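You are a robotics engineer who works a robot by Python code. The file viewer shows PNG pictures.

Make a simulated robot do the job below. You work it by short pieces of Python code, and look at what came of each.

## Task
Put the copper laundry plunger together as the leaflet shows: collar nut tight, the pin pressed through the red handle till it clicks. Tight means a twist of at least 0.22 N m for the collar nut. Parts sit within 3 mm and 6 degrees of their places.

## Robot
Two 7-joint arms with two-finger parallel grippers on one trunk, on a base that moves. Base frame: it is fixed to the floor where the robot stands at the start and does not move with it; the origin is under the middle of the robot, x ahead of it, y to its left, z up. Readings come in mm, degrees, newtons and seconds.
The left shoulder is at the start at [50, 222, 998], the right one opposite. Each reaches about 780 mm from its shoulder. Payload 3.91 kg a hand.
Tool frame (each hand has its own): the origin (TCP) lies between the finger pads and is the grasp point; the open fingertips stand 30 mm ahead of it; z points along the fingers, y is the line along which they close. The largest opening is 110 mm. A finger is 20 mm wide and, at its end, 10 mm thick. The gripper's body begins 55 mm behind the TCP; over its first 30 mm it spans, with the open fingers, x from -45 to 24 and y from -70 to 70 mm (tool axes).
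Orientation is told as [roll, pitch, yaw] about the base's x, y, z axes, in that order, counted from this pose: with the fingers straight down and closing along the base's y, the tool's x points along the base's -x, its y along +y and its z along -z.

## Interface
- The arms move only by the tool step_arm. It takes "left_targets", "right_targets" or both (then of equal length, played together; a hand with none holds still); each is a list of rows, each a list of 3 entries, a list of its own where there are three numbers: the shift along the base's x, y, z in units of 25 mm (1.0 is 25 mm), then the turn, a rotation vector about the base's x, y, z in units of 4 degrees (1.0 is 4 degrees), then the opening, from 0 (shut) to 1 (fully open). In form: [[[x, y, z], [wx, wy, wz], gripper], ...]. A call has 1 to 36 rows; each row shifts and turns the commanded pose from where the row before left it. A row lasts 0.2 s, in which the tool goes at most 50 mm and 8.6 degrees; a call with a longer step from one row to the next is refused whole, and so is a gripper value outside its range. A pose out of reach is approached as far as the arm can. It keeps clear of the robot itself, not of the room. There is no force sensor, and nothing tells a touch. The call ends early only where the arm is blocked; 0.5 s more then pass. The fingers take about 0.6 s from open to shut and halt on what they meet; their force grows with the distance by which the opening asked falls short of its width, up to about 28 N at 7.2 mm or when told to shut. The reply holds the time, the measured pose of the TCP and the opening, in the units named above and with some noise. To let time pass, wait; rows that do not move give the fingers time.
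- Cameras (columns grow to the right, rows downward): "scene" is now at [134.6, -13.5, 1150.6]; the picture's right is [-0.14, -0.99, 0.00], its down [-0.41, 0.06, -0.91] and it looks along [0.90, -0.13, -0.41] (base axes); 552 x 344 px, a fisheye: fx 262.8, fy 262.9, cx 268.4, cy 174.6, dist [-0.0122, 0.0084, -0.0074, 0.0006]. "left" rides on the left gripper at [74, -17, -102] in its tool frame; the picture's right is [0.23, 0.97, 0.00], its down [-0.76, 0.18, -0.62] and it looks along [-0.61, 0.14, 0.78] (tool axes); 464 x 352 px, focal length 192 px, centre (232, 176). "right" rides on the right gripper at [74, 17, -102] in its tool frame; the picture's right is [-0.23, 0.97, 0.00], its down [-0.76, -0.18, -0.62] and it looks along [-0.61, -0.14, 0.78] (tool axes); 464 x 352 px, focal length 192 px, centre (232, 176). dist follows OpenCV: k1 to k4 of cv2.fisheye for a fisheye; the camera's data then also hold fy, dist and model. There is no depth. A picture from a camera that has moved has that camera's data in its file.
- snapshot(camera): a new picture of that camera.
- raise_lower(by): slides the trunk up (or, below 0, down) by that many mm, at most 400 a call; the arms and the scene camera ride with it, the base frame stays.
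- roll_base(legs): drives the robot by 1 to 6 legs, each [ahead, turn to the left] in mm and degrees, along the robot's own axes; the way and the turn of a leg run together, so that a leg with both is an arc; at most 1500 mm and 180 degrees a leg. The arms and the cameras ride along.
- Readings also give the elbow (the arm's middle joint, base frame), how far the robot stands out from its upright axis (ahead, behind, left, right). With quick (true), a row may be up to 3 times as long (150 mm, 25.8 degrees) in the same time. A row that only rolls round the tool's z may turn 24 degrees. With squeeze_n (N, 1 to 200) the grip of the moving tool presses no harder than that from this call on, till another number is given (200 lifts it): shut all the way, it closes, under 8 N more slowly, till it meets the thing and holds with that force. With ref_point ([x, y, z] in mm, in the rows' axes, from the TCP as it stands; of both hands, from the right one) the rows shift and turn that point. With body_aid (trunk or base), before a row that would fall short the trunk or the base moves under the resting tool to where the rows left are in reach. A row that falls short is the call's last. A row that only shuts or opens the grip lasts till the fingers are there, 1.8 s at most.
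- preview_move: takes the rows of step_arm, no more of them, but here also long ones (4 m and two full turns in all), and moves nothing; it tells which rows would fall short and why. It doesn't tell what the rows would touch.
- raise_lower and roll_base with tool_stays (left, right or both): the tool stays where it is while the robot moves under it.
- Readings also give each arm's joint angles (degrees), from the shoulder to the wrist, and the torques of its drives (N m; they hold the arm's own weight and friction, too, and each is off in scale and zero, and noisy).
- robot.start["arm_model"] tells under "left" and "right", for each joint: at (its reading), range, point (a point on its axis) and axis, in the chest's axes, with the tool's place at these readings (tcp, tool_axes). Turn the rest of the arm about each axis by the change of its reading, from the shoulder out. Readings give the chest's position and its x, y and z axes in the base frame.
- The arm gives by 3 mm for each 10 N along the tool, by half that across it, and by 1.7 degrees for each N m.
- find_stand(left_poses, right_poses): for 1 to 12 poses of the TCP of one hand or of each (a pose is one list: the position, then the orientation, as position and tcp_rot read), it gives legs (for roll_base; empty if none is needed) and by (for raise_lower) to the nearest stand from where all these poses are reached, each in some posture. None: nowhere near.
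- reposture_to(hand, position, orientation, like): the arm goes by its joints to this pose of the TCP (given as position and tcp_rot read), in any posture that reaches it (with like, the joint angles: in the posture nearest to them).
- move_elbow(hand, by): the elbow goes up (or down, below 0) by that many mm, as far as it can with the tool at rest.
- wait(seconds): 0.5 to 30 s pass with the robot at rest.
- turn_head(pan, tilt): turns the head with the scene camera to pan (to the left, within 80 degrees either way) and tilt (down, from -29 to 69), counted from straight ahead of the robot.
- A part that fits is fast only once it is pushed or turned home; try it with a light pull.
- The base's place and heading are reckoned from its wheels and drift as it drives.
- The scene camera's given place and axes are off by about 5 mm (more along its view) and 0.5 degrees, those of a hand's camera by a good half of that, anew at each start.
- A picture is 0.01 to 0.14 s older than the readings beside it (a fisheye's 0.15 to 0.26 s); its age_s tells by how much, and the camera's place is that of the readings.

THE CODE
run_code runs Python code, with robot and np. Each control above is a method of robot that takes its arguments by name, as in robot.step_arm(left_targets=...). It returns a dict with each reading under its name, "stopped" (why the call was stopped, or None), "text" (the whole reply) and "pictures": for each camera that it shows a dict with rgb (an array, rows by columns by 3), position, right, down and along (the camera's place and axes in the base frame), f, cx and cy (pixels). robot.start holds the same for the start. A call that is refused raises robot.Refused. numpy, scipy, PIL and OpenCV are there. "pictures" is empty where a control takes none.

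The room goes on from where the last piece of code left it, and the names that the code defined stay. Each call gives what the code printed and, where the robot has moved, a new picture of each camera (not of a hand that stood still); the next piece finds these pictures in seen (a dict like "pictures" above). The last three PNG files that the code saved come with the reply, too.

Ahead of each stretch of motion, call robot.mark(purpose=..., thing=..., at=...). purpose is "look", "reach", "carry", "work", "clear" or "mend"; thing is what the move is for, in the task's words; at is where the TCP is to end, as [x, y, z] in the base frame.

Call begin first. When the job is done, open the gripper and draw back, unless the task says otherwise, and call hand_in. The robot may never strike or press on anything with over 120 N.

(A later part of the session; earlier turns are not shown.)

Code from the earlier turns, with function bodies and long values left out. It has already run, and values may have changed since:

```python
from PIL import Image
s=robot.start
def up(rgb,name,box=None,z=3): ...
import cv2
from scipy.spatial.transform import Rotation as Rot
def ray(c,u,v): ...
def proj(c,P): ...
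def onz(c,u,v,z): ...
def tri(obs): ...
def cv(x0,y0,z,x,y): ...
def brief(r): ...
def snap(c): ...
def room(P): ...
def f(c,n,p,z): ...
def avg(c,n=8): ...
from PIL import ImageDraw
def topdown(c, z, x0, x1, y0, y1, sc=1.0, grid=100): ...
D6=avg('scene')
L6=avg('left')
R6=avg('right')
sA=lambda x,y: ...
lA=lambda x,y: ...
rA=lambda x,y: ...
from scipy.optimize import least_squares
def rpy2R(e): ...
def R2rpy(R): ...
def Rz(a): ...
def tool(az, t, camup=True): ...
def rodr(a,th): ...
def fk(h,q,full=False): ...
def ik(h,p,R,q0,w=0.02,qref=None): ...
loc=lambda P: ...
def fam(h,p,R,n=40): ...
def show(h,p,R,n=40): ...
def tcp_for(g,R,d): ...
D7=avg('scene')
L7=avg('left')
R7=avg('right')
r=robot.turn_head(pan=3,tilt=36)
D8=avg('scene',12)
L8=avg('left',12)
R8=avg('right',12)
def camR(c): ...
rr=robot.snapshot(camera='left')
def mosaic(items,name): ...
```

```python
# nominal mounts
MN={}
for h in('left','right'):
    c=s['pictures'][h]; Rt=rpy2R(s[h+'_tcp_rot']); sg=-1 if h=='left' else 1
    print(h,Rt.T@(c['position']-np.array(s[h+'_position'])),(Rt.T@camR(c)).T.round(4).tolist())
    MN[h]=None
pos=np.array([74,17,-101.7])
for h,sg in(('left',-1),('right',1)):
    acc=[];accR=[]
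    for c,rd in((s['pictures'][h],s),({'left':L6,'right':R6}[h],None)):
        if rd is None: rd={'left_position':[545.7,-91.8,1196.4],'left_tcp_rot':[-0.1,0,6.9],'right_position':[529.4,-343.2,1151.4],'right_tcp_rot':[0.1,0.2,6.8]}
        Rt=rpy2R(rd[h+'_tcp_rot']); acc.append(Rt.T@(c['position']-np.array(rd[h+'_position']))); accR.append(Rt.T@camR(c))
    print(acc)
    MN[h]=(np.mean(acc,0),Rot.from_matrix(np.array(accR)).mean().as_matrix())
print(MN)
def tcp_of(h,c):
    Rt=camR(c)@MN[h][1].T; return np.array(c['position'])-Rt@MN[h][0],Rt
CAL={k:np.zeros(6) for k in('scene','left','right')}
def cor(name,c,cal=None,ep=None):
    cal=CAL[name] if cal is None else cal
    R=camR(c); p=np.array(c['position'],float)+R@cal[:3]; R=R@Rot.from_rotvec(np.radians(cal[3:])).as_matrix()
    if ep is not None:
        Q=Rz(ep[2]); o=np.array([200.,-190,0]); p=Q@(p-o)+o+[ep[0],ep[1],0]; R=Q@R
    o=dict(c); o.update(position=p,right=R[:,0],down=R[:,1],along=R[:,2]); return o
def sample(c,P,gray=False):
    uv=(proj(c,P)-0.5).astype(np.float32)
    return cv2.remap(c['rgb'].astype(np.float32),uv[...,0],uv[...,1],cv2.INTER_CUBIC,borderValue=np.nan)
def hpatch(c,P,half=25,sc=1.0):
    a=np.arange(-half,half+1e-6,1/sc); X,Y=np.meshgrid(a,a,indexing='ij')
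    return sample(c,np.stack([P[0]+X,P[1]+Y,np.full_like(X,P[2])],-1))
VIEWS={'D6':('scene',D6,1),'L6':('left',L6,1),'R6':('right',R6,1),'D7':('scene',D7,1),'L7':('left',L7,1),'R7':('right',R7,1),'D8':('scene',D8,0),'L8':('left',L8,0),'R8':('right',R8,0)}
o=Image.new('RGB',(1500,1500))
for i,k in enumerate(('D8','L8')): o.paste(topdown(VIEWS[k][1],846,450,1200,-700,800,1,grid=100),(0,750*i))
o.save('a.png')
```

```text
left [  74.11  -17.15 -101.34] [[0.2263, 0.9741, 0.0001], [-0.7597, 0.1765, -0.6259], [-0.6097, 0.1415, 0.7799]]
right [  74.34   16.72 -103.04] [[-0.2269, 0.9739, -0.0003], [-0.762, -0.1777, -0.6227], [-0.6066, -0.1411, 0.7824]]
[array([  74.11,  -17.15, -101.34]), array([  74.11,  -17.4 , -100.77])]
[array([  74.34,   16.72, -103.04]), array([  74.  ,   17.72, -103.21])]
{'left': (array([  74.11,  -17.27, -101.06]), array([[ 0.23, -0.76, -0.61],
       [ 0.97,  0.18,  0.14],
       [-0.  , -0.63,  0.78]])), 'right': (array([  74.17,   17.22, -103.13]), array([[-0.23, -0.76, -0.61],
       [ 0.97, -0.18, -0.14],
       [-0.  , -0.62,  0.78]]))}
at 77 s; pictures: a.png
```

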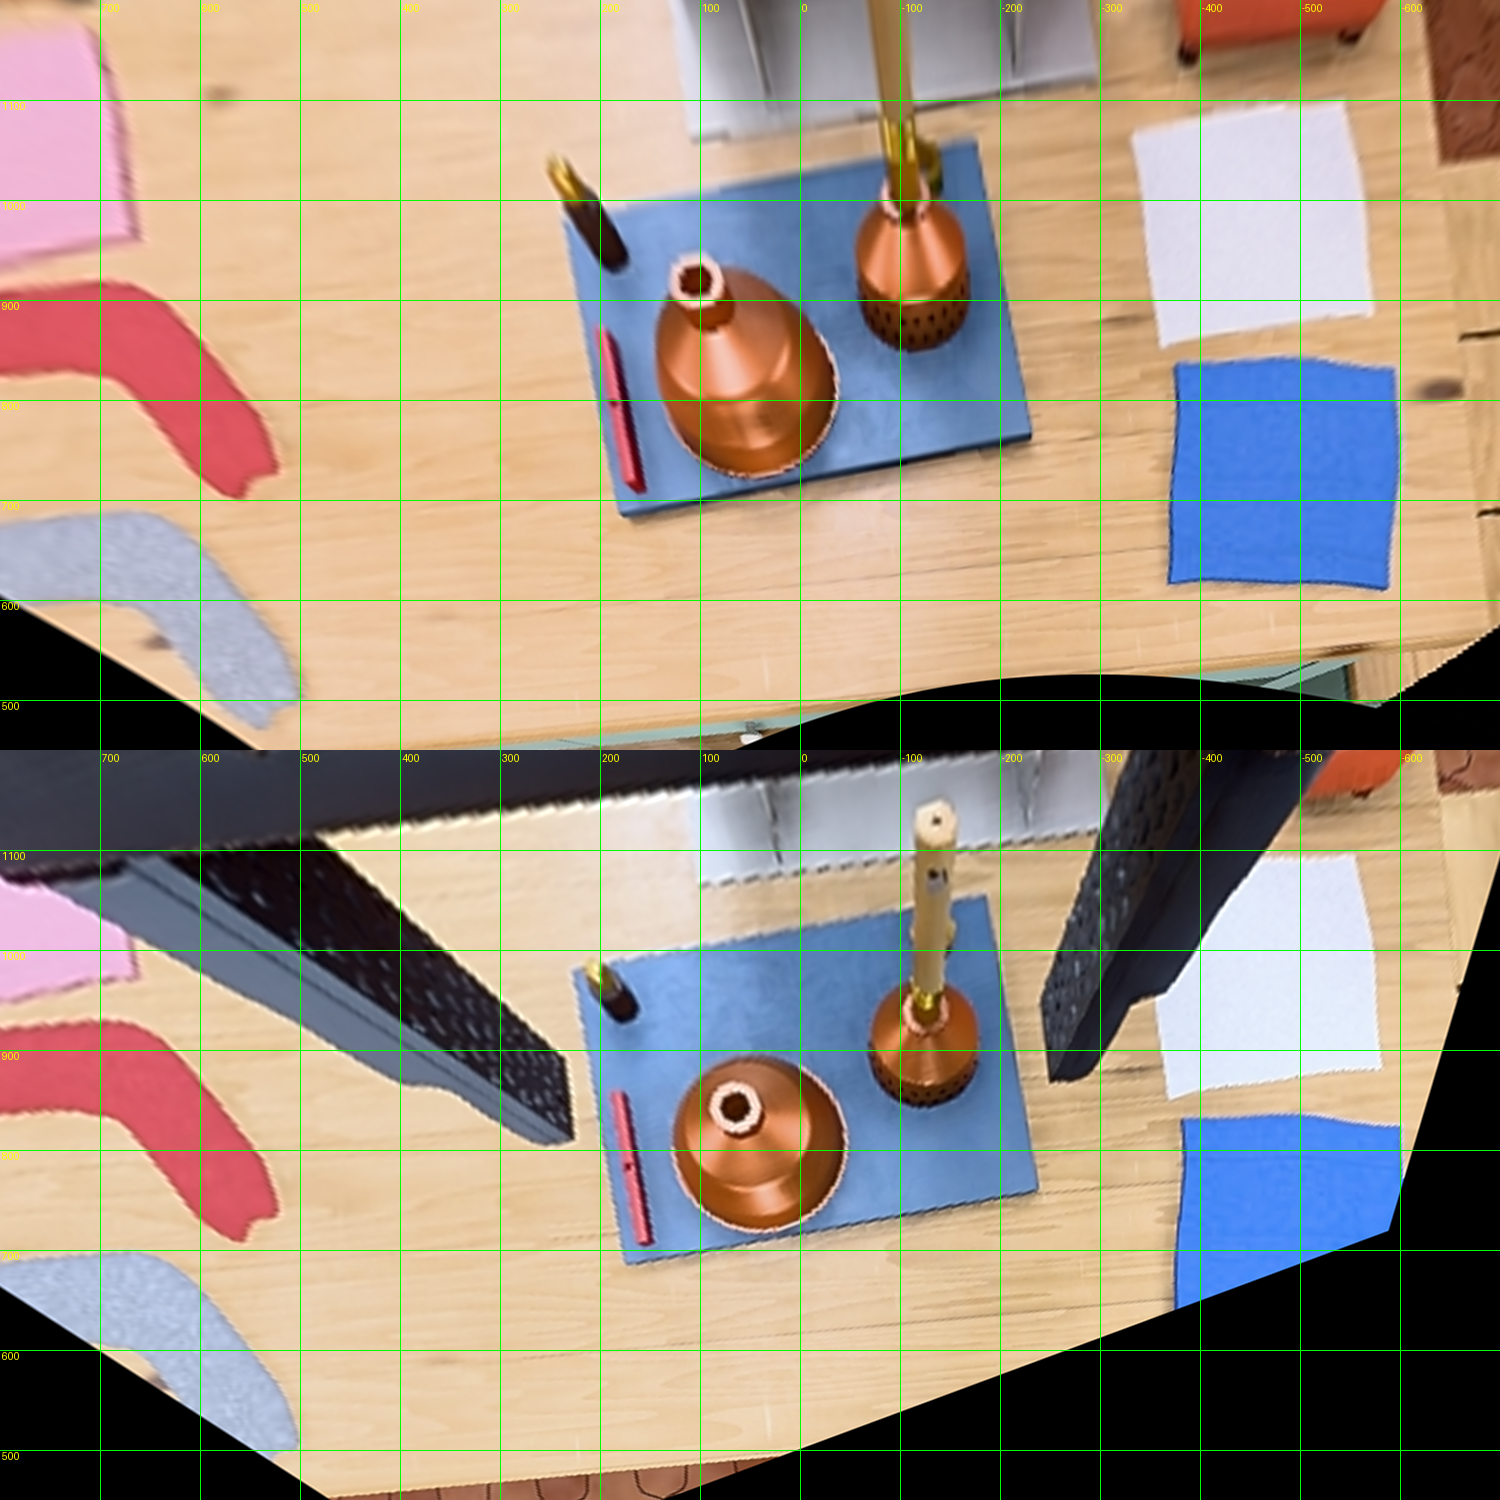

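```python
Rm=(MN['left'][1],MN['right'][1]); F=np.diag([1,-1,1.]); G=np.diag([-1.,1,1])
Rl=Rot.from_matrix(np.array([Rm[0],F@Rm[1]@G])).mean().as_matrix()
MN={'left':(np.array([74.13,-17.23,-102.1]),Rl),'right':(np.array([74.13,17.23,-102.1]),F@Rl@G)}
FLAT={'blueFL':(833,-380,847),'blueFR':(828,-597,847),'blueNL':(617,-372,847),'blueNR':(610,-590,847),'whiteNL':(853,-364,846),'whiteNR':(883,-577,846),'whiteFR':(1095,-550,846),'whiteFL':(1066,-336,846),
'redtip':(720,540,847),'greytip':(490,515,847),'pinkc':(968,660,847),'knot1':(810,-642,845),'knot2':(560,642,845),
'matNL':(688,177,851),'matNR':(760,-233,851),'matFR':(1053,-181,851),'matFL':(982,230,851),'standL':(1063,104,847),'standR':(1117,-297,847)}
def norm(p):
    g_=p.copy()
    g_=g_/(np.nanmean(g_,axis=(0,1))+1e-6)
    return cv2.GaussianBlur(g_,(0,0),1.5)
def match(cref,c,P,half=22,srch=16):
    a=hpatch(cref,P,half); b=hpatch(c,P,half+srch)
    if np.isnan(a).any() or np.isnan(b).any() or (b.max(-1)<12).mean()>0.02: return None
    a=norm(a);b=norm(b)
    m=cv2.matchTemplate(b,a,cv2.TM_CCOEFF_NORMED); i,j=np.unravel_index(m.argmax(),m.shape)
    if not(0<i<m.shape[0]-1 and 0<j<m.shape[1]-1): return None
    di=(m[i-1,j]-m[i+1,j])/(2*(m[i-1,j]+m[i+1,j]-2*m[i,j])); dj=(m[i,j-1]-m[i,j+1])/(2*(m[i,j-1]+m[i,j+1]-2*m[i,j]))
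    return np.array([P[0]+i+di-srch,P[1]+j+dj-srch,P[2]]),m[i,j]
OBS={}  # (landmark, view) -> (u,v,sigma)
REF={}
for n,P in FLAT.items():
    ref='D7' if n not in('standL','standR','matFL','matFR','whiteFR','whiteFL','pinkc') else 'D8'
    REF[n]=ref; out=[]
    for k,(nm,c,e) in VIEWS.items():
        m=match(VIEWS[ref][1],c,P)
        if m and m[1]>0.9:
            OBS[n,k]=(*proj(c,m[0]),0.5); out.append(f"{k}:{m[0][0]-P[0]:.0f},{m[0][1]-P[1]:.0f}({m[1]:.2f})")
    print(n,*out)
def add(view,x0,y0,z,sig=0.35,**pts):
    for n,(x,y) in pts.items(): OBS[n,view]=(x0+x/z,y0+y/z,sig)
add('D8',130,70,6,neck=(454,606),hhole=(168,753),pin=(295,474),top=(959,115),hN=(115,893),hF=(221,648))
add('L8',130,60,7,neck=(864,574),hhole=(1132,538),pin=(995,857),top=(323,891),hN=(1191,376),hF=(1073,676))
add('R8',250,60,7,neck=(996,491),hhole=(1259,310),pin=(1151,715),hN=(1325,92),hF=(1200,490))
add('D6',120,0,7,neck=(515,228),hhole=(187,461),pin=(329,220))
add('L6',145,130,8,neck=(803,547),hhole=(1126,454))
add('R6',340,120,8,neck=(573,590),hhole=(879,346),pin=(732,763))
FING={'left':[((10,-55,30),(153.9,116.3)),((-10,-55,30),(154.1,140.0)),((10,55,30),(301.6,148.9)),((-10,55,30),(290.9,168.4))],
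'right':[((10,-54.9,30),(158.4,153.1)),((-10,-54.9,30),(169.0,171.6)),((10,54.9,30),(300.0,123.3)),((-10,54.9,30),(300.0,146.0))]}
def toolcam(h,cal=None):
    p,R=MN[h]; c=dict(position=p,right=R[:,0],down=R[:,1],along=R[:,2],f=192.5,cx=232.,cy=176.); return cor(h,c,cal)
def BA(verbose=True,usefing=True):
    global EP,LM
    names=sorted({n for n,k in OBS if sum(1 for a,b in OBS if a==n)>=2})
    x0=np.r_[CAL['scene'],CAL['left'],CAL['right'],0,0,0]
    init=[tri([(cor(VIEWS[k][0],VIEWS[k][1]),*OBS[a,k][:2]) for a,k in OBS if a==n])[0] if n not in FLAT else np.array(FLAT[n],float) for n in names]
    x0=np.r_[x0,np.ravel(init)]; idx={n:i for i,n in enumerate(names)}
    keys=[k for k in OBS if k[0] in idx]
    byv={v:[k for k in keys if k[1]==v] for v in VIEWS}; keys=sum(byv.values(),[])
    def res(x):
        cal={'scene':x[:6],'left':x[6:12],'right':x[12:18]}; P=x[21:].reshape(-1,3); o=[]
        for v,ks in byv.items():
            if not ks: continue
            nm,c,e=VIEWS[v]; cc=cor(nm,c,cal[nm],x[18:21] if e else None)
            ob=np.array([OBS[k] for k in ks]); o.append(((proj(cc,P[[idx[k[0]] for k in ks]])-ob[:,:2])/ob[:,2:]).ravel())
        for h in FING:
            tc=toolcam(h,cal[h]); o.append(((proj(tc,[a for a,b in FING[h]])-[b for a,b in FING[h]])/(0.5 if usefing else 50)).ravel())
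        o+= [x[:6]/[4,4,8,.5,.5,.5],x[6:12]/[2.5,2.5,5,.3,.3,.3],x[12:18]/[2.5,2.5,5,.3,.3,.3],x[18:21]/[5,5,.5]]
        for grp in(['matNL','matNR','matFL','matFR'],['blueFL','blueFR','blueNL','blueNR','whiteNL','whiteNR','whiteFL','whiteFR','redtip','greytip','pinkc'],['hN','hF','hhole']):
            z=np.array([P[idx[n],2] for n in grp if n in idx]); o.append((z-z.mean())/1.0)
        return np.concatenate(o)
    o=least_squares(res,x0,loss='soft_l1',f_scale=1.5); x=o.x
    CAL.update(scene=x[:6],left=x[6:12],right=x[12:18]); EP=x[18:21]; LM={n:x[21+3*i:24+3*i] for n,i in idx.items()}
    rs=res(x); e=rs[:2*len(keys)].reshape(-1,2)*np.array([OBS[k][2] for k in keys])[:,None]
    if verbose:
        print(CAL,EP,'rms',np.sqrt((e**2).mean())); print('fing',rs[2*len(keys):2*len(keys)+2*(len(FING['left'])+len(FING['right']))]*.5)
        print('worst',[(keys[i],e[i].round(1).tolist()) for i in np.argsort(-np.hypot(*e.T))[:8]])
        for n in LM: print(n,LM[n].round(1),end='; ')
        print()
BA()
```

```text
blueFL D6:-3,2(0.98) R6:10,-6(0.96) D7:-0,-0(1.00) R7:10,-7(0.95) D8:5,-3(0.98) L8:4,-8(0.95) R8:11,-8(0.95)
blueFR D6:-1,1(0.99) D7:0,0(1.00) L7:3,-10(0.97) D8:4,-6(0.99) R8:6,-7(0.96)
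blueNL D6:-1,2(0.98) L6:4,-4(0.97) R6:9,-5(0.98) D7:-0,0(1.00) L7:5,-5(0.97) R7:10,-6(0.97) D8:3,-3(0.98) R8:10,-7(0.96)
blueNR D6:-1,1(0.99) R6:8,-2(0.98) D7:0,-0(1.00) R7:8,-3(0.98) D8:2,-5(0.99) R8:9,-5(0.97)
whiteNL D6:-2,2(0.98) R6:11,-6(0.98) D7:0,0(1.00) R7:12,-7(0.97) D8:6,-3(0.99) L8:7,-9(0.97) R8:13,-9(0.97)
whiteNR D6:-1,2(0.99) R6:10,-7(0.99) D7:0,-0(1.00) L7:8,-13(0.99) R7:11,-9(0.99) D8:7,-7(0.99) L8:6,-12(0.98)
whiteFR D7:-10,7(0.99) D8:-0,-0(1.00) L8:1,-8(0.98) R8:7,-6(0.99)
whiteFL D7:-11,3(0.99) D8:0,-0(1.00) R8:9,-6(0.99)
redtip D6:-5,-9(0.98) D7:0,0(1.00) D8:6,3(0.99)
greytip D7:-0,0(1.00) L7:13,10(0.95)
pinkc D7:-10,-4(0.93) D8:0,-0(1.00)
knot1 D6:-3,10(0.93) D7:0,-0(1.00) D8:4,-4(0.97) R8:8,-7(0.95)
knot2 D7:-0,-0(1.00)
matNL D6:-3,-2(0.97) D7:-0,0(1.00) D8:3,0(0.97)
matNR D6:-3,1(0.98) R6:11,-4(0.95) D7:-0,0(1.00) R7:12,-5(0.90) D8:4,-2(0.98)
matFR D7:-10,2(0.96) L7:4,-7(0.91) D8:-0,-0(1.00) L8:1,-7(0.92) R8:6,-7(0.91)
matFL D7:11,4(0.97) D8:-0,0(1.00)
standL D7:-10,-1(0.96) D8:0,0(1.00)
standR D7:-11,3(0.91) D8:-0,0(1.00)
{'scene': array([ 0.05,  3.44,  1.52,  0.36, -0.17,  0.24]), 'left': array([ 1.24,  0.67,  4.62,  0.04,  0.45, -0.23]), 'right': array([ 2.38, -1.6 , -1.04,  0.25,  0.12, -0.02])} [-0.76 -1.51 -0.01] rms 0.3306435585397735
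fing [ 0.06 -0.52  0.14  1.18 -0.16 -0.48 -0.35  0.35  0.33 -0.52  0.34  0.45
 -0.31 -0.55  0.02  0.6 ]
worst [(('matFL', 'D7'), [-0.5, 1.7]), (('knot1', 'D6'), [1.3, 0.1]), (('blueNR', 'D6'), [-1.0, -0.4]), (('matFR', 'D8'), [0.3, 1.0]), (('blueFR', 'R8'), [0.0, 1.0]), (('neck', 'D6'), [-0.2, -0.9]), (('matFL', 'D8'), [0.6, -0.6]), (('blueNR', 'R6'), [-0.8, -0.4])]
blueFL [ 844.8 -384.8  837.6]; blueFR [ 837.8 -605.1  837.6]; blueNL [ 625.3 -376.3  836.6]; blueNR [ 616.2 -596.5  837. ]; greytip [498.9 538.1 836.9]; hF [848.3 181.6 865.7]; hN [703.7 152.2 866.1]; hhole [777.  168.7 866.2]; knot1 [ 819.4 -648.9  836. ]; matFL [1001.1  241.3  843.7]; matFR [1061.1 -180.2  843.6]; matNL [698.  185.9 843.5]; matNR [ 770.7 -234.3  843.1]; neck [803.9  45.6 931.7]; pin [938.6 183.4 896.1]; pinkc [989.6 692.3 837. ]; redtip [737.7 566.8 837. ]; standL [1102.   120.7  826.7]; standR [1159.  -302.   824.3]; top [ 894.6 -115.  1085.3]; whiteFL [1078.3 -337.7  837. ]; whiteFR [1105.4 -553.4  837. ]; whiteNL [ 866.3 -368.6  837.1]; whiteNR [ 896.7 -586.4  836.9];
at 77 s; pictures: none, as the robot has not moved
```

```python
for k in [k for k in OBS if k[0].startswith(('mat','stand','knot'))]: del OBS[k]
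def zoomgrid(items,name,half=8,z=16,ncol=6):
    # items: (label, rgb, (u,v)); crops with integer origin, origin printed
    W=2*half*z; n=len(items); o=Image.new('RGB',(W*min(n,ncol),W*((n+ncol-1)//ncol))); org=[]
    for i,(lb,rgb,(u,v)) in enumerate(items):
        x0,y0=int(round(u))-half,int(round(v))-half
        im=Image.fromarray(rgb).crop((x0,y0,x0+2*half,y0+2*half)).resize((W,W),Image.BICUBIC); d=ImageDraw.Draw(im)
        cx,cy=(u-x0)*z,(v-y0)*z
        d.ellipse([cx-3,cy-3,cx+3,cy+3],outline=(0,255,0)); d.text((2,2),lb,fill=(255,255,0)); d.rectangle([0,0,W-1,W-1],outline=(0,0,0))
        o.paste(im,(W*(i%ncol),W*(i//ncol)))
    o.save(name)
add('D8',130,70,6,matNL=(50,948),matNR=(1223,955),matFR=(1101,499))
add('L8',130,60,7,matNR=(226,152),matNL=(1259,344),matFR=(253,767),matFL=(1028,872))
add('R8',250,60,7,matNR=(151,376),matNL=(1396,22),matFR=(246,909))
add('D6',120,0,7,matNR=(1398,541),matNL=(44,652),matFR=(1243,227))
zoomgrid([(f'{n} {k}',VIEWS[k][1]['rgb'],OBS[n,k][:2]) for n,k in OBS if n.startswith('mat') or n in('hhole','hN','hF')],'a.png')
zoomgrid([(f'{n} {k}',VIEWS[k][1]['rgb'],OBS[n,k][:2]) for n,k in OBS if n.startswith('blue') ],'b.png')
BA()
```

```text
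{'scene': array([ 0.85,  2.91,  1.48,  0.34, -0.23,  0.23]), 'left': array([ 1.28,  0.52,  4.63, -0.02,  0.42, -0.24]), 'right': array([ 2.42, -1.79, -1.09,  0.18,  0.12, -0.04])} [-0.63 -1.41 -0.03] rms 0.290084310810841
fing [ 0.06 -0.52  0.15  1.17 -0.11 -0.5  -0.32  0.33  0.32 -0.55  0.33  0.4
 -0.33 -0.49 -0.01  0.64]
worst [(('blueNR', 'D6'), [-1.0, -0.4]), (('blueFR', 'R8'), [-0.0, 0.9]), (('neck', 'D6'), [-0.3, -0.8]), (('blueNR', 'R6'), [-0.8, -0.4]), (('blueFL', 'D8'), [0.2, 0.7]), (('matFR', 'D8'), [0.0, 0.7]), (('neck', 'L6'), [0.5, -0.4]), (('blueNR', 'D8'), [-0.6, 0.1])]
blueFL [ 845.5 -385.   837.5]; blueFR [ 838.5 -605.4  837.5]; blueNL [ 625.8 -376.6  836.6]; blueNR [ 616.8 -596.8  836.9]; greytip [499.7 538.5 836.7]; hF [848.8 181.7 865.6]; hN [704.1 152.2 866. ]; hhole [777.4 168.6 866.3]; matFR [1055.5 -176.   846.7]; matNL [688.2 180.8 846.7]; matNR [ 765.2 -230.   846.9]; neck [804.1  45.4 932. ]; pin [939.  183.3 896.3]; pinkc [990.3 693.4 836.9]; redtip [738.3 567.7 837. ]; top [ 895.  -115.2 1085.5]; whiteFL [1079.2 -337.7  836.8]; whiteFR [1106.3 -553.7  836.8]; whiteNL [ 867.1 -368.8  837. ]; whiteNR [ 897.5 -586.8  836.7];
at 77 s; pictures: a.png, b.png
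```

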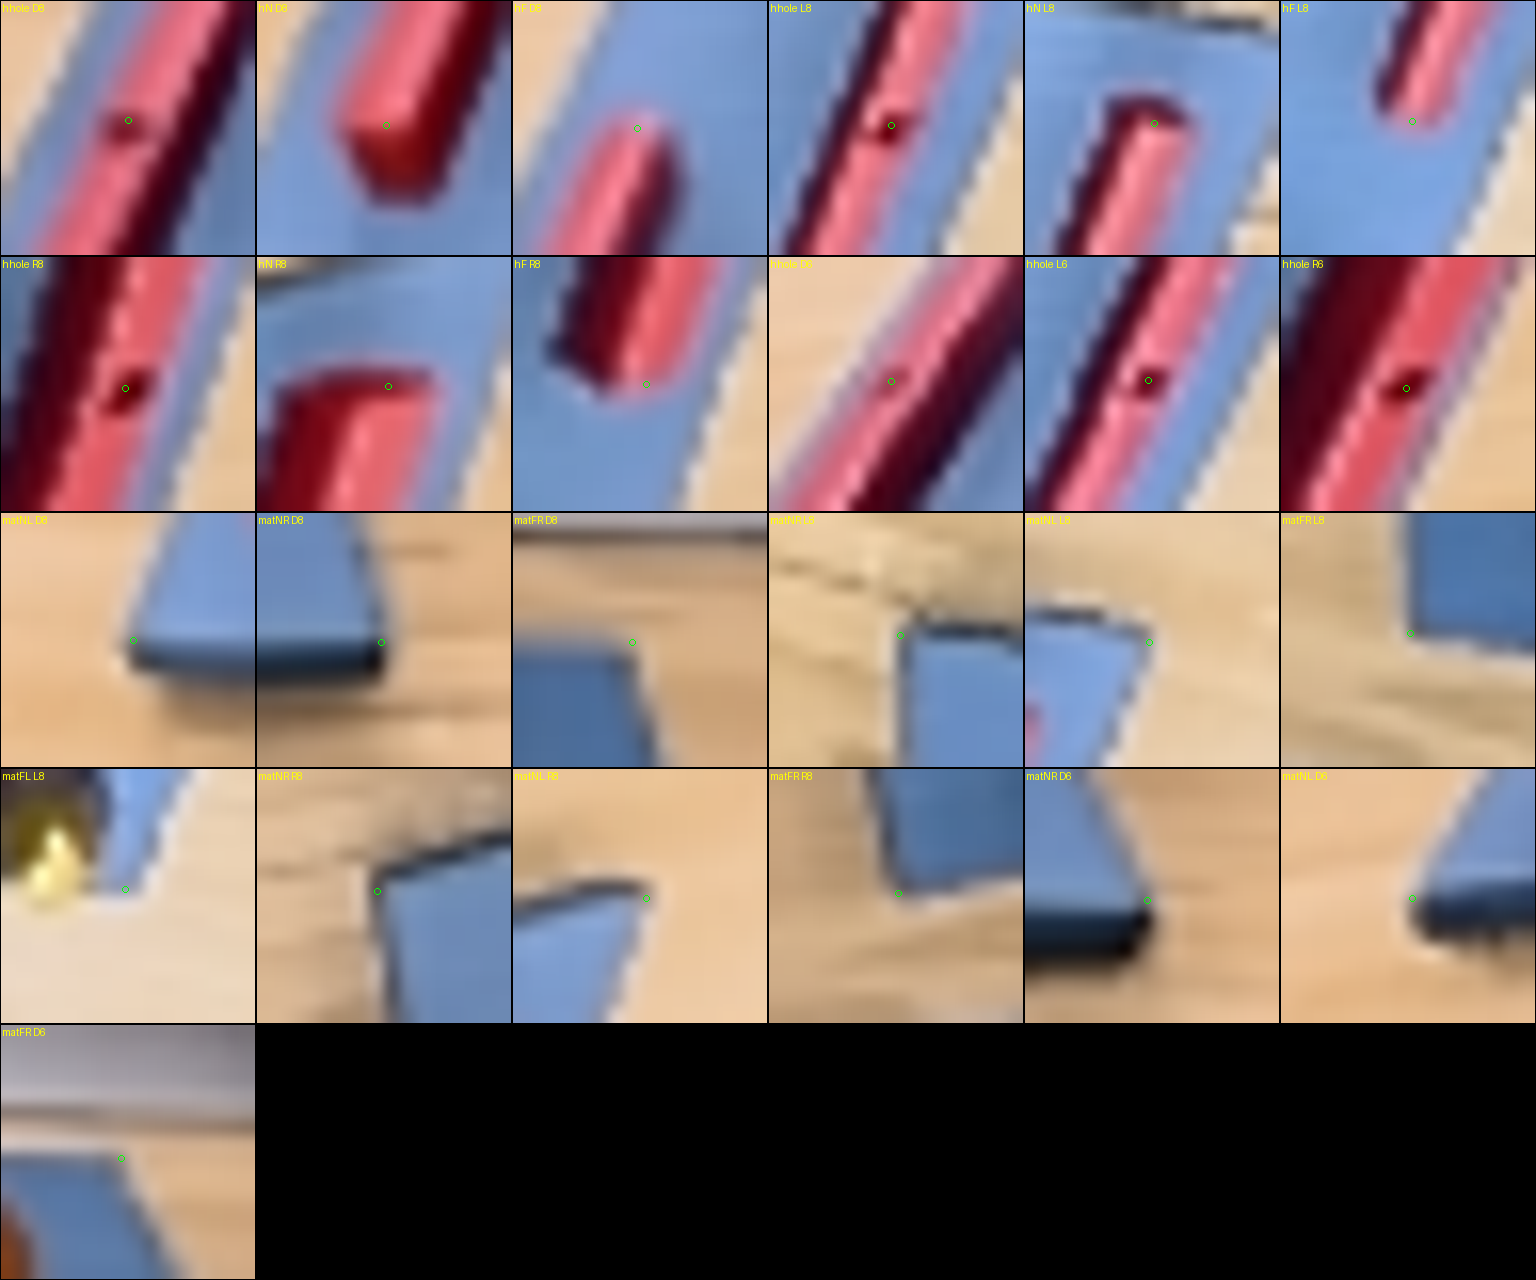

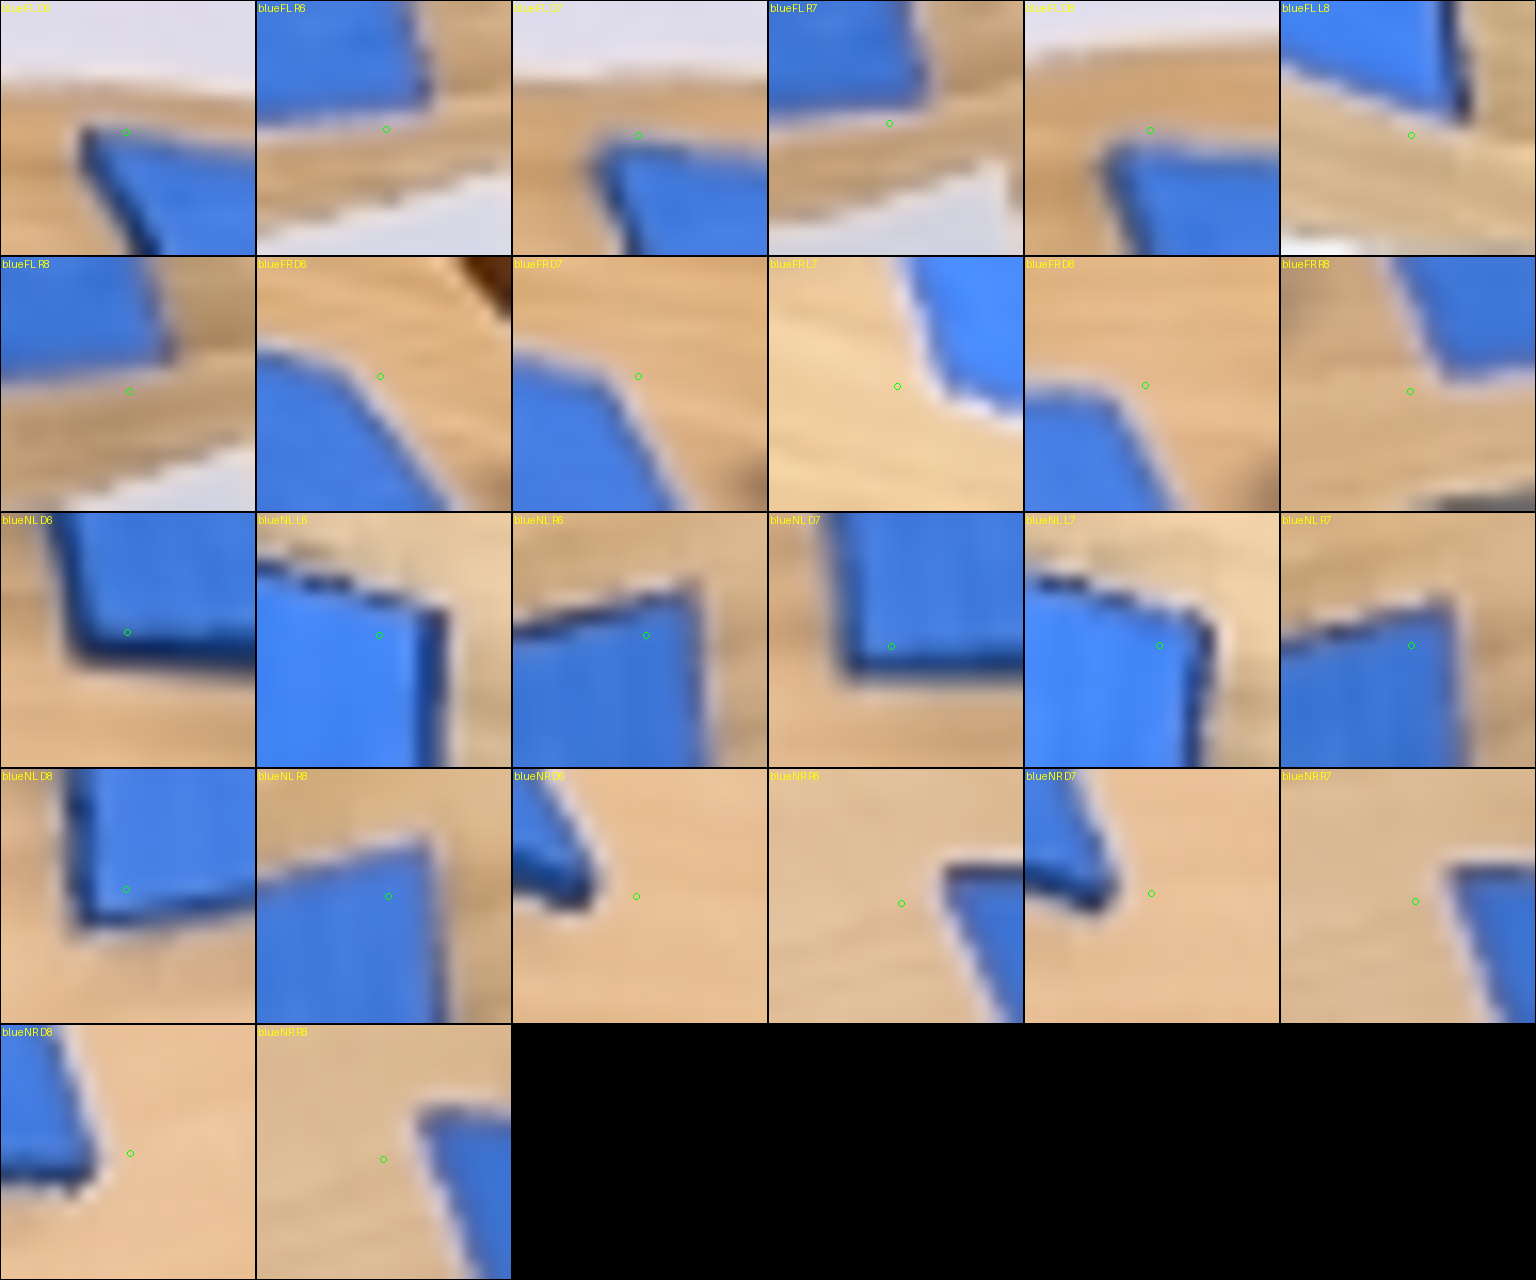

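```python
def circ(c,r_,n=72,R=None):
    a=np.linspace(0,2*np.pi,n+1); P=np.stack([np.cos(a),np.sin(a),0*a],1)*r_
    if R is not None: P=P@R.T
    return P+np.array(c,float)
def over(c,curves,box,z,pts=(),gain=1.0):
    rgb=c['rgb'] if gain==1 else (255*(c['rgb']/255.)**(1/gain)).astype(np.uint8)
    im=Image.fromarray(rgb).crop(box); im=im.resize((im.width*z,im.height*z),Image.BICUBIC); d=ImageDraw.Draw(im)
    for cu in curves:
        uv=(proj(c,cu)-box[:2])*z; d.line([tuple(p) for p in uv],fill=(0,255,0),width=1)
    for P in pts:
        u,v=(proj(c,P)-box[:2])*z; d.line([(u-5,v),(u+5,v)],fill=(0,255,255)); d.line([(u,v-5),(u,v+5)],fill=(0,255,255))
    return im
def boxat(c,P,hw,hh=None):
    u,v=proj(c,P); hh=hh or hw; return (int(u)-hw,int(v)-hh,int(u)+hw,int(v)+hh)
def cat(ims,name):
    o=Image.new('RGB',(sum(i.width for i in ims),max(i.height for i in ims)));x=0
    for i in ims:o.paste(i,(x,0));x+=i.width
    o.save(name)
V=lambda k:cor(VIEWS[k][0],VIEWS[k][1],None,EP if VIEWS[k][2] else None)
cb=LM['neck'][:2]; cs=LM['top'][:2]
nut=onz(V('R8'),250+368/7,60+851/7,861); print('nut',nut)
cu=[circ([*cb,849],86),circ([*cb,932],22),circ([*cb,932],13),circ([*cb,917],22),circ([*cs,847],55),circ([*cs,915],20),circ([*cs,1085],13),circ([*cs,940],13),circ([*cs,955],13),circ(nut,21),circ(nut,13),circ(nut-[0,0,14],21)]
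over(V('D8'),cu,(160,80,330,240),7).save('a.png')
cat([over(V('L8'),cu,(165,90,290,200),7),over(V('R8'),cu,(280,75,420,195),6)],'b.png')
cat([over(V('D6'),cu,(150,0,305,90),9)],'c.png')
```

```text
nut [1008.35 -123.94  861.  ]
at 77 s; pictures: a.png, b.png, c.png
```

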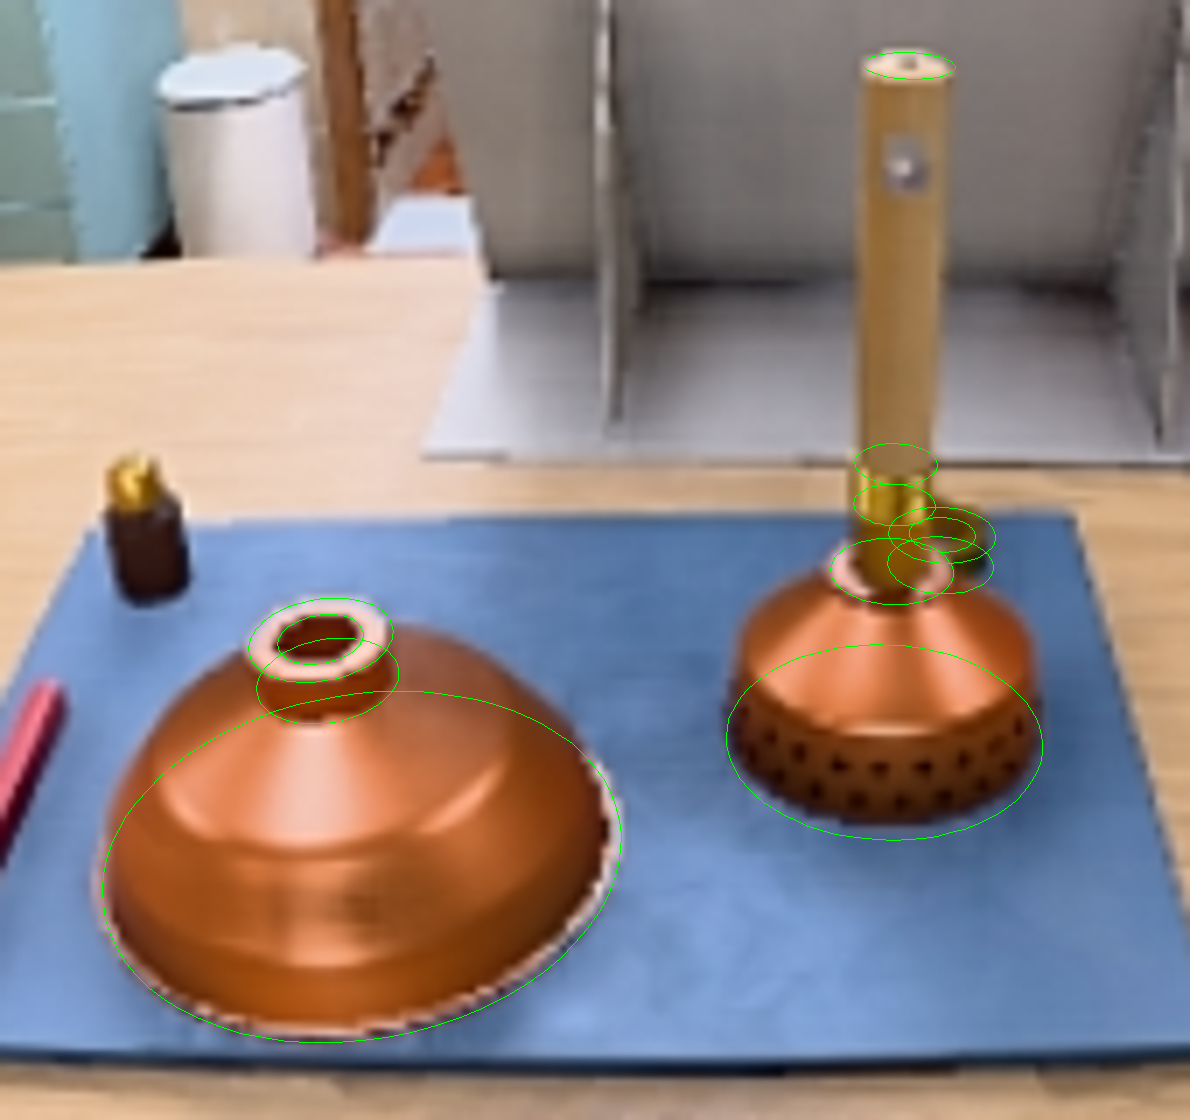

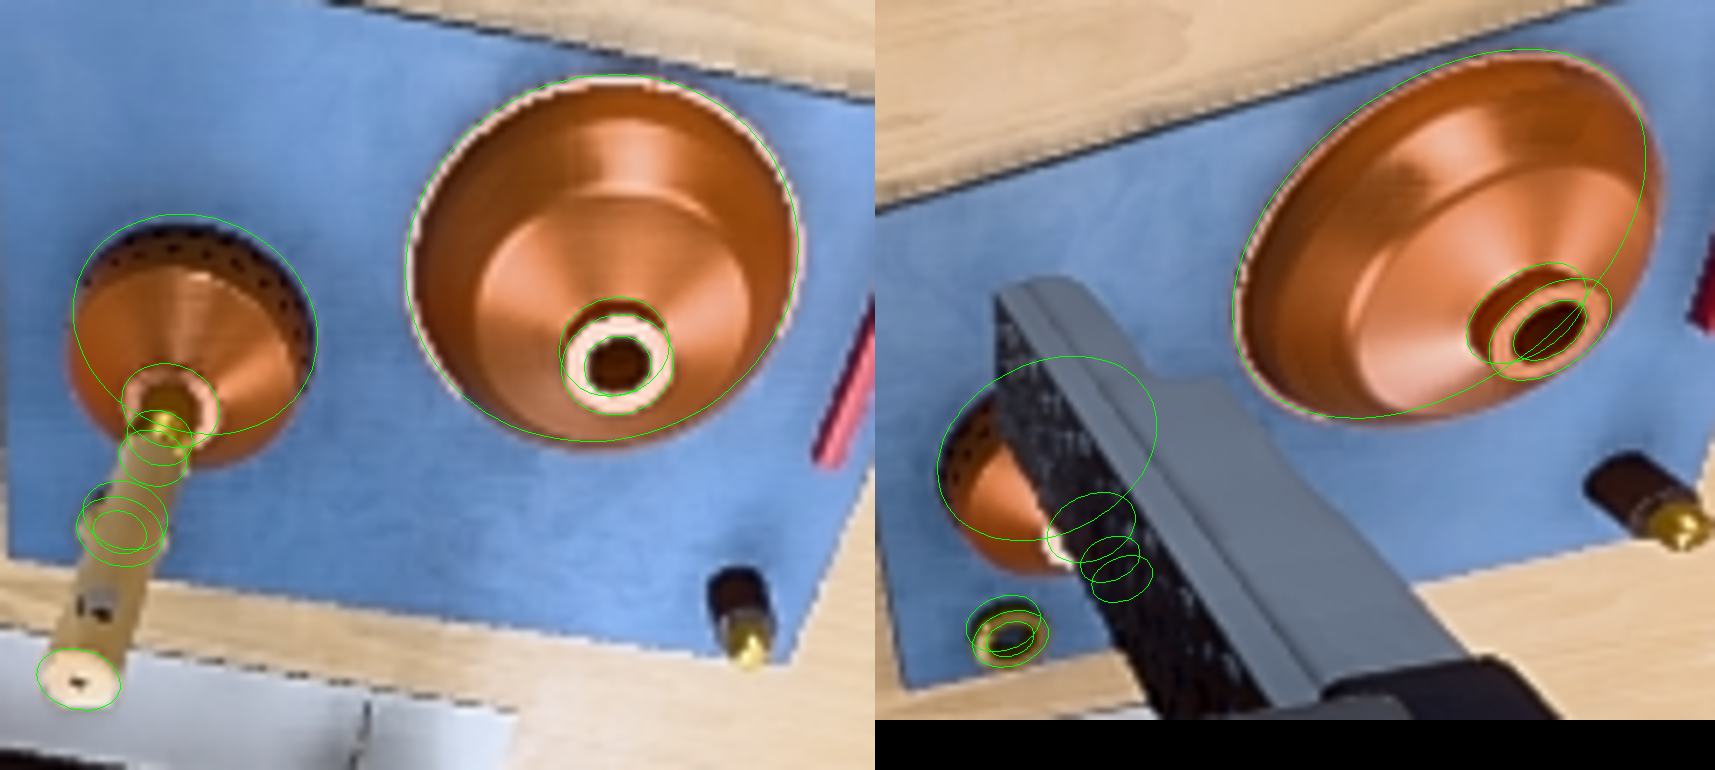

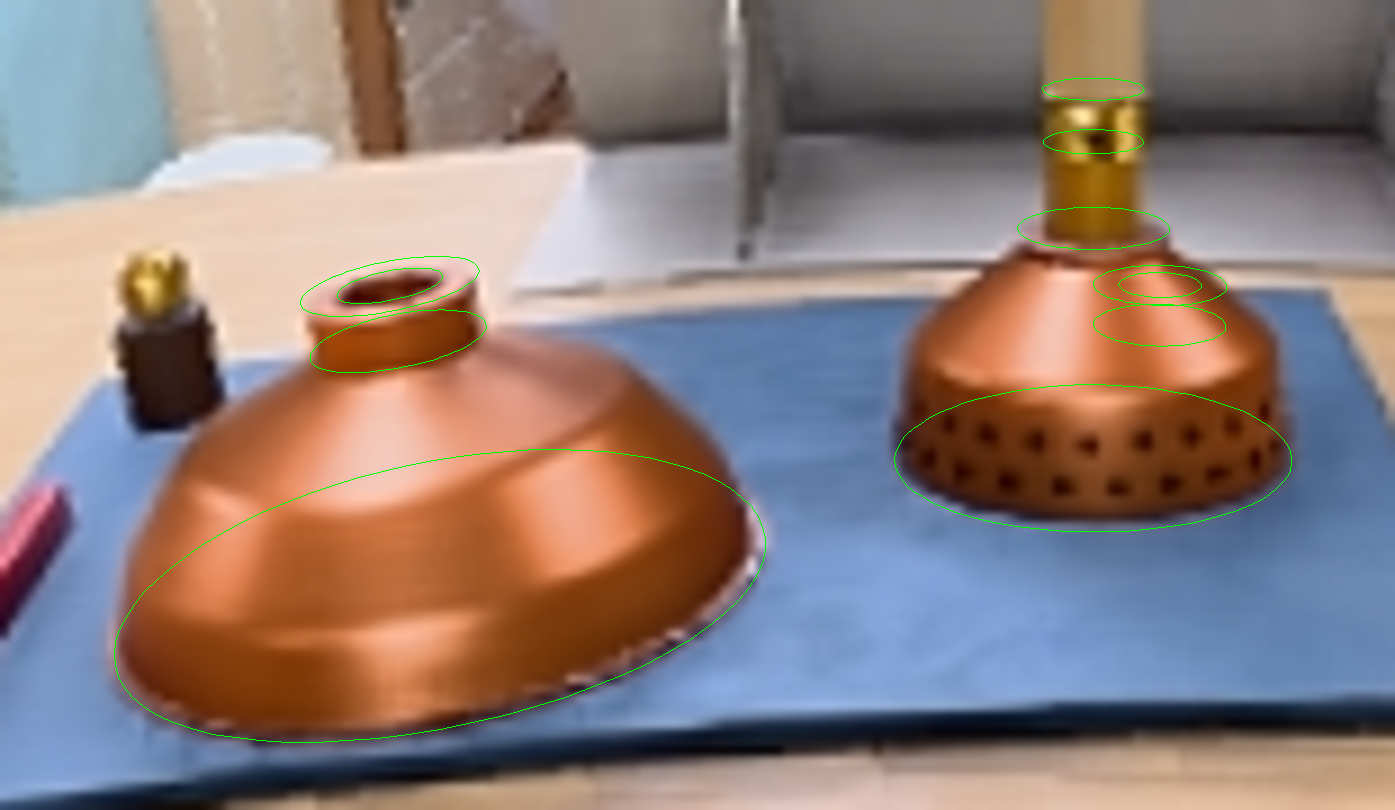

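```python
ST=r
def chest(): return np.array(ST['chest position'],float),np.array(ST['chest axes'],float).T
def toC(p,R):
    c,A=chest(); return A.T@(np.array(p,float)-c),A.T@R
def toB(p):
    c,A=chest(); return np.asarray(p)@A.T+c
def ikb(h,p,R,q0,qref=None,w=0.02): return ik(h,*toC(p,R),q0,w,qref)
def handpts(op=110):
    P=[(x,y,30) for x in(-10,10) for y in(-op/2-10,-op/2,op/2,op/2+10)]+[(x,y,z) for x in(-45,24) for y in(-70,0,70) for z in(-55,-85)]+[(74+a,b,-102+c_) for a in(-20,20) for b in(-35,35) for c_ in(-20,20)]
    return np.array(P,float)
def qpath(h,q0,q1,n=10):
    for a in np.linspace(0,1,n+1):
        q=np.array(q0)*(1-a)+np.array(q1)*a; p,R,pts,_=fk(h,q,True); H=toB(handpts()@R.T+p)
        dsh=np.min(np.hypot(np.hypot(*(H[:,:2]-cs).T),np.maximum(0,H[:,2]-1085)))
        print(round(a,1),toB(p).round(),'minz',H[:,2].min().round(),'dshaft',dsh.round(),'elbow',toB(pts[3]).round())
W=np.array([800.,-55])
RB=tool(-8,30); gB=np.array([*cb,932.]); preB=tcp_for(gB,RB,20)-RB[:,2]*80+[0,0,25]
RS=tool(55,20); gS=np.array([*cs,990.]); preS=tcp_for(gS,RS,12)-RS[:,2]*90+[0,0,15]
qB,e=ikb('left',preB,RB,[70,55,-88,115,18,-48,-106]);print(qB,e,preB)
qS,e=ikb('right',preS,RS,[76,45,-89,100,40,-33,-136]);print(qS,e,preS)
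qpath('left',ST['left_joint angles'],qB); qpath('right',ST['right_joint angles'],qS)
for n,h,p,R,q in[('bell','left',tcp_for(gB,RB,20),RB,qB),('bell up','left',tcp_for([*W,1185],RB,20),RB,qB),('bell on','left',tcp_for([*W,937],RB,20),RB,qB),('shaft','right',tcp_for(gS,RS,12),RS,qS),('shaftW','right',tcp_for([*W,990],RS,12),RS,qS),
   ('nut','right',tcp_for([*nut[:2],862],tool(32,35),22),tool(32,35),qS),('nut up','right',tcp_for([*W,1105],tool(50,35),22),tool(50,35),qS),('nut on','right',tcp_for([*W,950],tool(55,35),22),tool(55,35),qS)]:
    q,e=ikb(h,p,R,q); print(n,q.round(),e.round(1),toB(fk(h,q,True)[2][3]).round())
```

```text
[  82.11   64.85  -82.48  133.12   34.9   -60.1  -113.04] 0.006572780181842447 [ 718.38   57.42 1007.  ]
[  85.02   48.86  -83.89  102.14   75.34  -23.52 -167.29] 0.03786595490488565 [ 840.04 -193.68 1039.89]
0.0 [ 656.  -77. 1305.] minz 1274.0 dshaft 292.0 elbow [ 451.   72. 1356.]
0.1 [ 685. -113. 1264.] minz 1214.0 dshaft 249.0 elbow [ 472.  105. 1334.]
0.2 [ 701. -147. 1241.] minz 1178.0 dshaft 215.0 elbow [ 488.  138. 1308.]
0.3 [ 713. -170. 1236.] minz 1165.0 dshaft 198.0 elbow [ 499.  169. 1278.]
0.4 [ 729. -175. 1237.] minz 1168.0 dshaft 185.0 elbow [ 503.  199. 1246.]
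0.5 [ 750. -161. 1235.] minz 1156.0 dshaft 179.0 elbow [ 501.  226. 1213.]
0.6 [ 772. -130. 1219.] minz 1135.0 dshaft 163.0 elbow [ 491.  251. 1181.]
0.7 [ 787.  -88. 1185.] minz 1110.0 dshaft 132.0 elbow [ 475.  274. 1151.]
0.8 [ 787.  -39. 1133.] minz 1078.0 dshaft 116.0 elbow [ 454.  293. 1126.]
0.9 [ 765.   10. 1070.] minz 1038.0 dshaft 134.0 elbow [ 428.  309. 1105.]
1.0 [ 718.   57. 1007.] minz 983.0 dshaft 187.0 elbow [ 398.  322. 1090.]
0.0 [ 641. -329. 1261.] minz 1231.0 dshaft 327.0 elbow [ 500. -541. 1315.]
0.1 [ 636. -270. 1240.] minz 1190.0 dshaft 318.0 elbow [ 519. -544. 1296.]
0.2 [ 628. -219. 1241.] minz 1175.0 dshaft 296.0 elbow [ 536. -546. 1276.]
0.3 [ 628. -179. 1258.] minz 1186.0 dshaft 268.0 elbow [ 551. -550. 1254.]
0.4 [ 646. -155. 1281.] minz 1211.0 dshaft 251.0 elbow [ 563. -553. 1232.]
0.5 [ 683. -144. 1297.] minz 1208.0 dshaft 232.0 elbow [ 572. -557. 1208.]
0.6 [ 733. -145. 1293.] minz 1191.0 dshaft 206.0 elbow [ 578. -561. 1184.]
0.7 [ 787. -154. 1263.] minz 1162.0 dshaft 173.0 elbow [ 582. -565. 1160.]
0.8 [ 831. -167. 1205.] minz 1121.0 dshaft 129.0 elbow [ 583. -569. 1136.]
0.9 [ 851. -180. 1126.] minz 1071.0 dshaft 74.0 elbow [ 581. -574. 1113.]
1.0 [ 840. -194. 1040.] minz 1016.0 dshaft 85.0 elbow [ 577. -579. 1091.]
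bell [  75.   54.  -86.  116.   25.  -52. -111.] 0.0 [ 444.  295. 1058.]
bell up [ 106.   33.  -73.  105.   59.  -79. -121.] 0.0 [ 518.  219. 1185.]
bell on [  76.   37.  -87.  115.   20.  -67. -104.] 0.0 [ 509.  237. 1046.]
shaft [  81.   32.  -86.   84.   74.  -19. -170.] 0.0 [ 617. -505. 1069.]
shaftW [  69.   28.  -73.  103.   37.  -37. -141.] 0.0 [ 612. -484. 1014.]
nut [  77.    8.  -90.   41.   67.  -25. -161.] 0.0 [ 633. -384. 1041.]
nut up [ 104.   24.  -85.   96.   72.  -53. -141.] 0.0 [ 624. -465. 1177.]
nut on [  81.   27.  -86.   99.   53.  -43. -143.] 0.0 [ 627. -476. 1068.]
at 77 s; pictures: none, as the robot has not moved
```

```python
preB=tcp_for(gB,RB,20)-RB[:,2]*65+[0,0,40]
preS=tcp_for(gS,RS,12)-RS[:,2]*115+[0,0,15]
qB,e=ikb('left',preB,RB,[82,60,-88,125,25,-55,-106]);print(qB,e)
qS,e=ikb('right',preS,RS,[100,48,-102,102,60,-15,-140]);print(qS,e)
robot.mark(purpose="reach",thing="copper bell",at=tcp_for(gB,RB,20).round().tolist())
ST=robot.reposture_to(hand='left',position=preB.tolist(),orientation=R2rpy(RB).tolist(),like=qB.tolist()); brief(ST)
robot.mark(purpose="reach",thing="inner cone's shaft",at=tcp_for(gS,RS,12).round().tolist())
ST=robot.reposture_to(hand='right',position=preS.tolist(),orientation=R2rpy(RS).tolist(),like=qS.tolist()); brief(ST)
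print(preB,R2rpy(RB),preS,R2rpy(RS),ST['chest position'])
def look(tag,cams=('scene','left','right'),n=8):
    for c in cams: VIEWS[{'scene':'D','left':'L','right':'R'}[c]+tag]=(c,avg(c,n),0)
look('9')
for h in('left','right'):
    p,R=tcp_of(h,VIEWS[h[0].upper()+'9'][1]); print(h,p,R2rpy(R))
cu=[circ([*cb,851],85),circ([*cb,932],22),circ([*cb,932],13.5),circ([*cb,917],22),circ([*cs,850],54),circ([*cs,915],20),circ([*cs,1085],13),circ([*cs,940],13),circ([*cs,955],13),circ(nut,20),circ(nut,13)]
over(V('L9'),cu,(0,0,464,280),3).save('a.png'); over(V('R9'),cu,(0,0,464,280),3).save('b.png')
```

```text
[  87.59   63.03  -86.77  130.36   36.75  -58.92 -112.58] 0.0044795840586683375
[ 105.28   52.16 -108.29  106.22   79.07  -12.25 -160.77] 0.04315667026003307
stopped None | t 81.6 | base [267.8, -179.5, 7.0]
left [730.1, 56.4, 1014.8] [0.6, 60.0, 172.5] 110.0 [87.7, 63.2, -86.7, 130.1, 37.2, -58.4, -112.8]
right [639.4, -329.2, 1262.7] [0.1, 0.0, 6.9] 109.8 [147.5, 36.8, -103.5, 84.2, -45.1, 115.6, -127.5]
stopped None | t 85.1 | base [267.8, -179.5, 7.0]
left [730.5, 56.0, 1014.6] [0.5, 60.0, 172.4] 110.0 [85.9, 63.1, -85.2, 130.0, 36.7, -58.7, -113.2]
right [826.7, -212.8, 1047.3] [-0.1, 70.1, -125.2] 109.8 [103.9, 52.3, -107.0, 106.0, 78.7, -12.6, -161.2]
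[ 731.24   55.62 1014.5 ] [  0.  60. 172.] [ 826.56 -212.92 1048.44] [   0.   70. -125.] [264.0, -181.0, 1108.2]
left [ 729.51   54.91 1014.14] [  0.84  60.06 172.58]
right [ 825.9  -214.05 1047.2 ] [   0.12   70.15 -124.98]
at 85 s; pictures: scene, right, left, a.png, b.png
```

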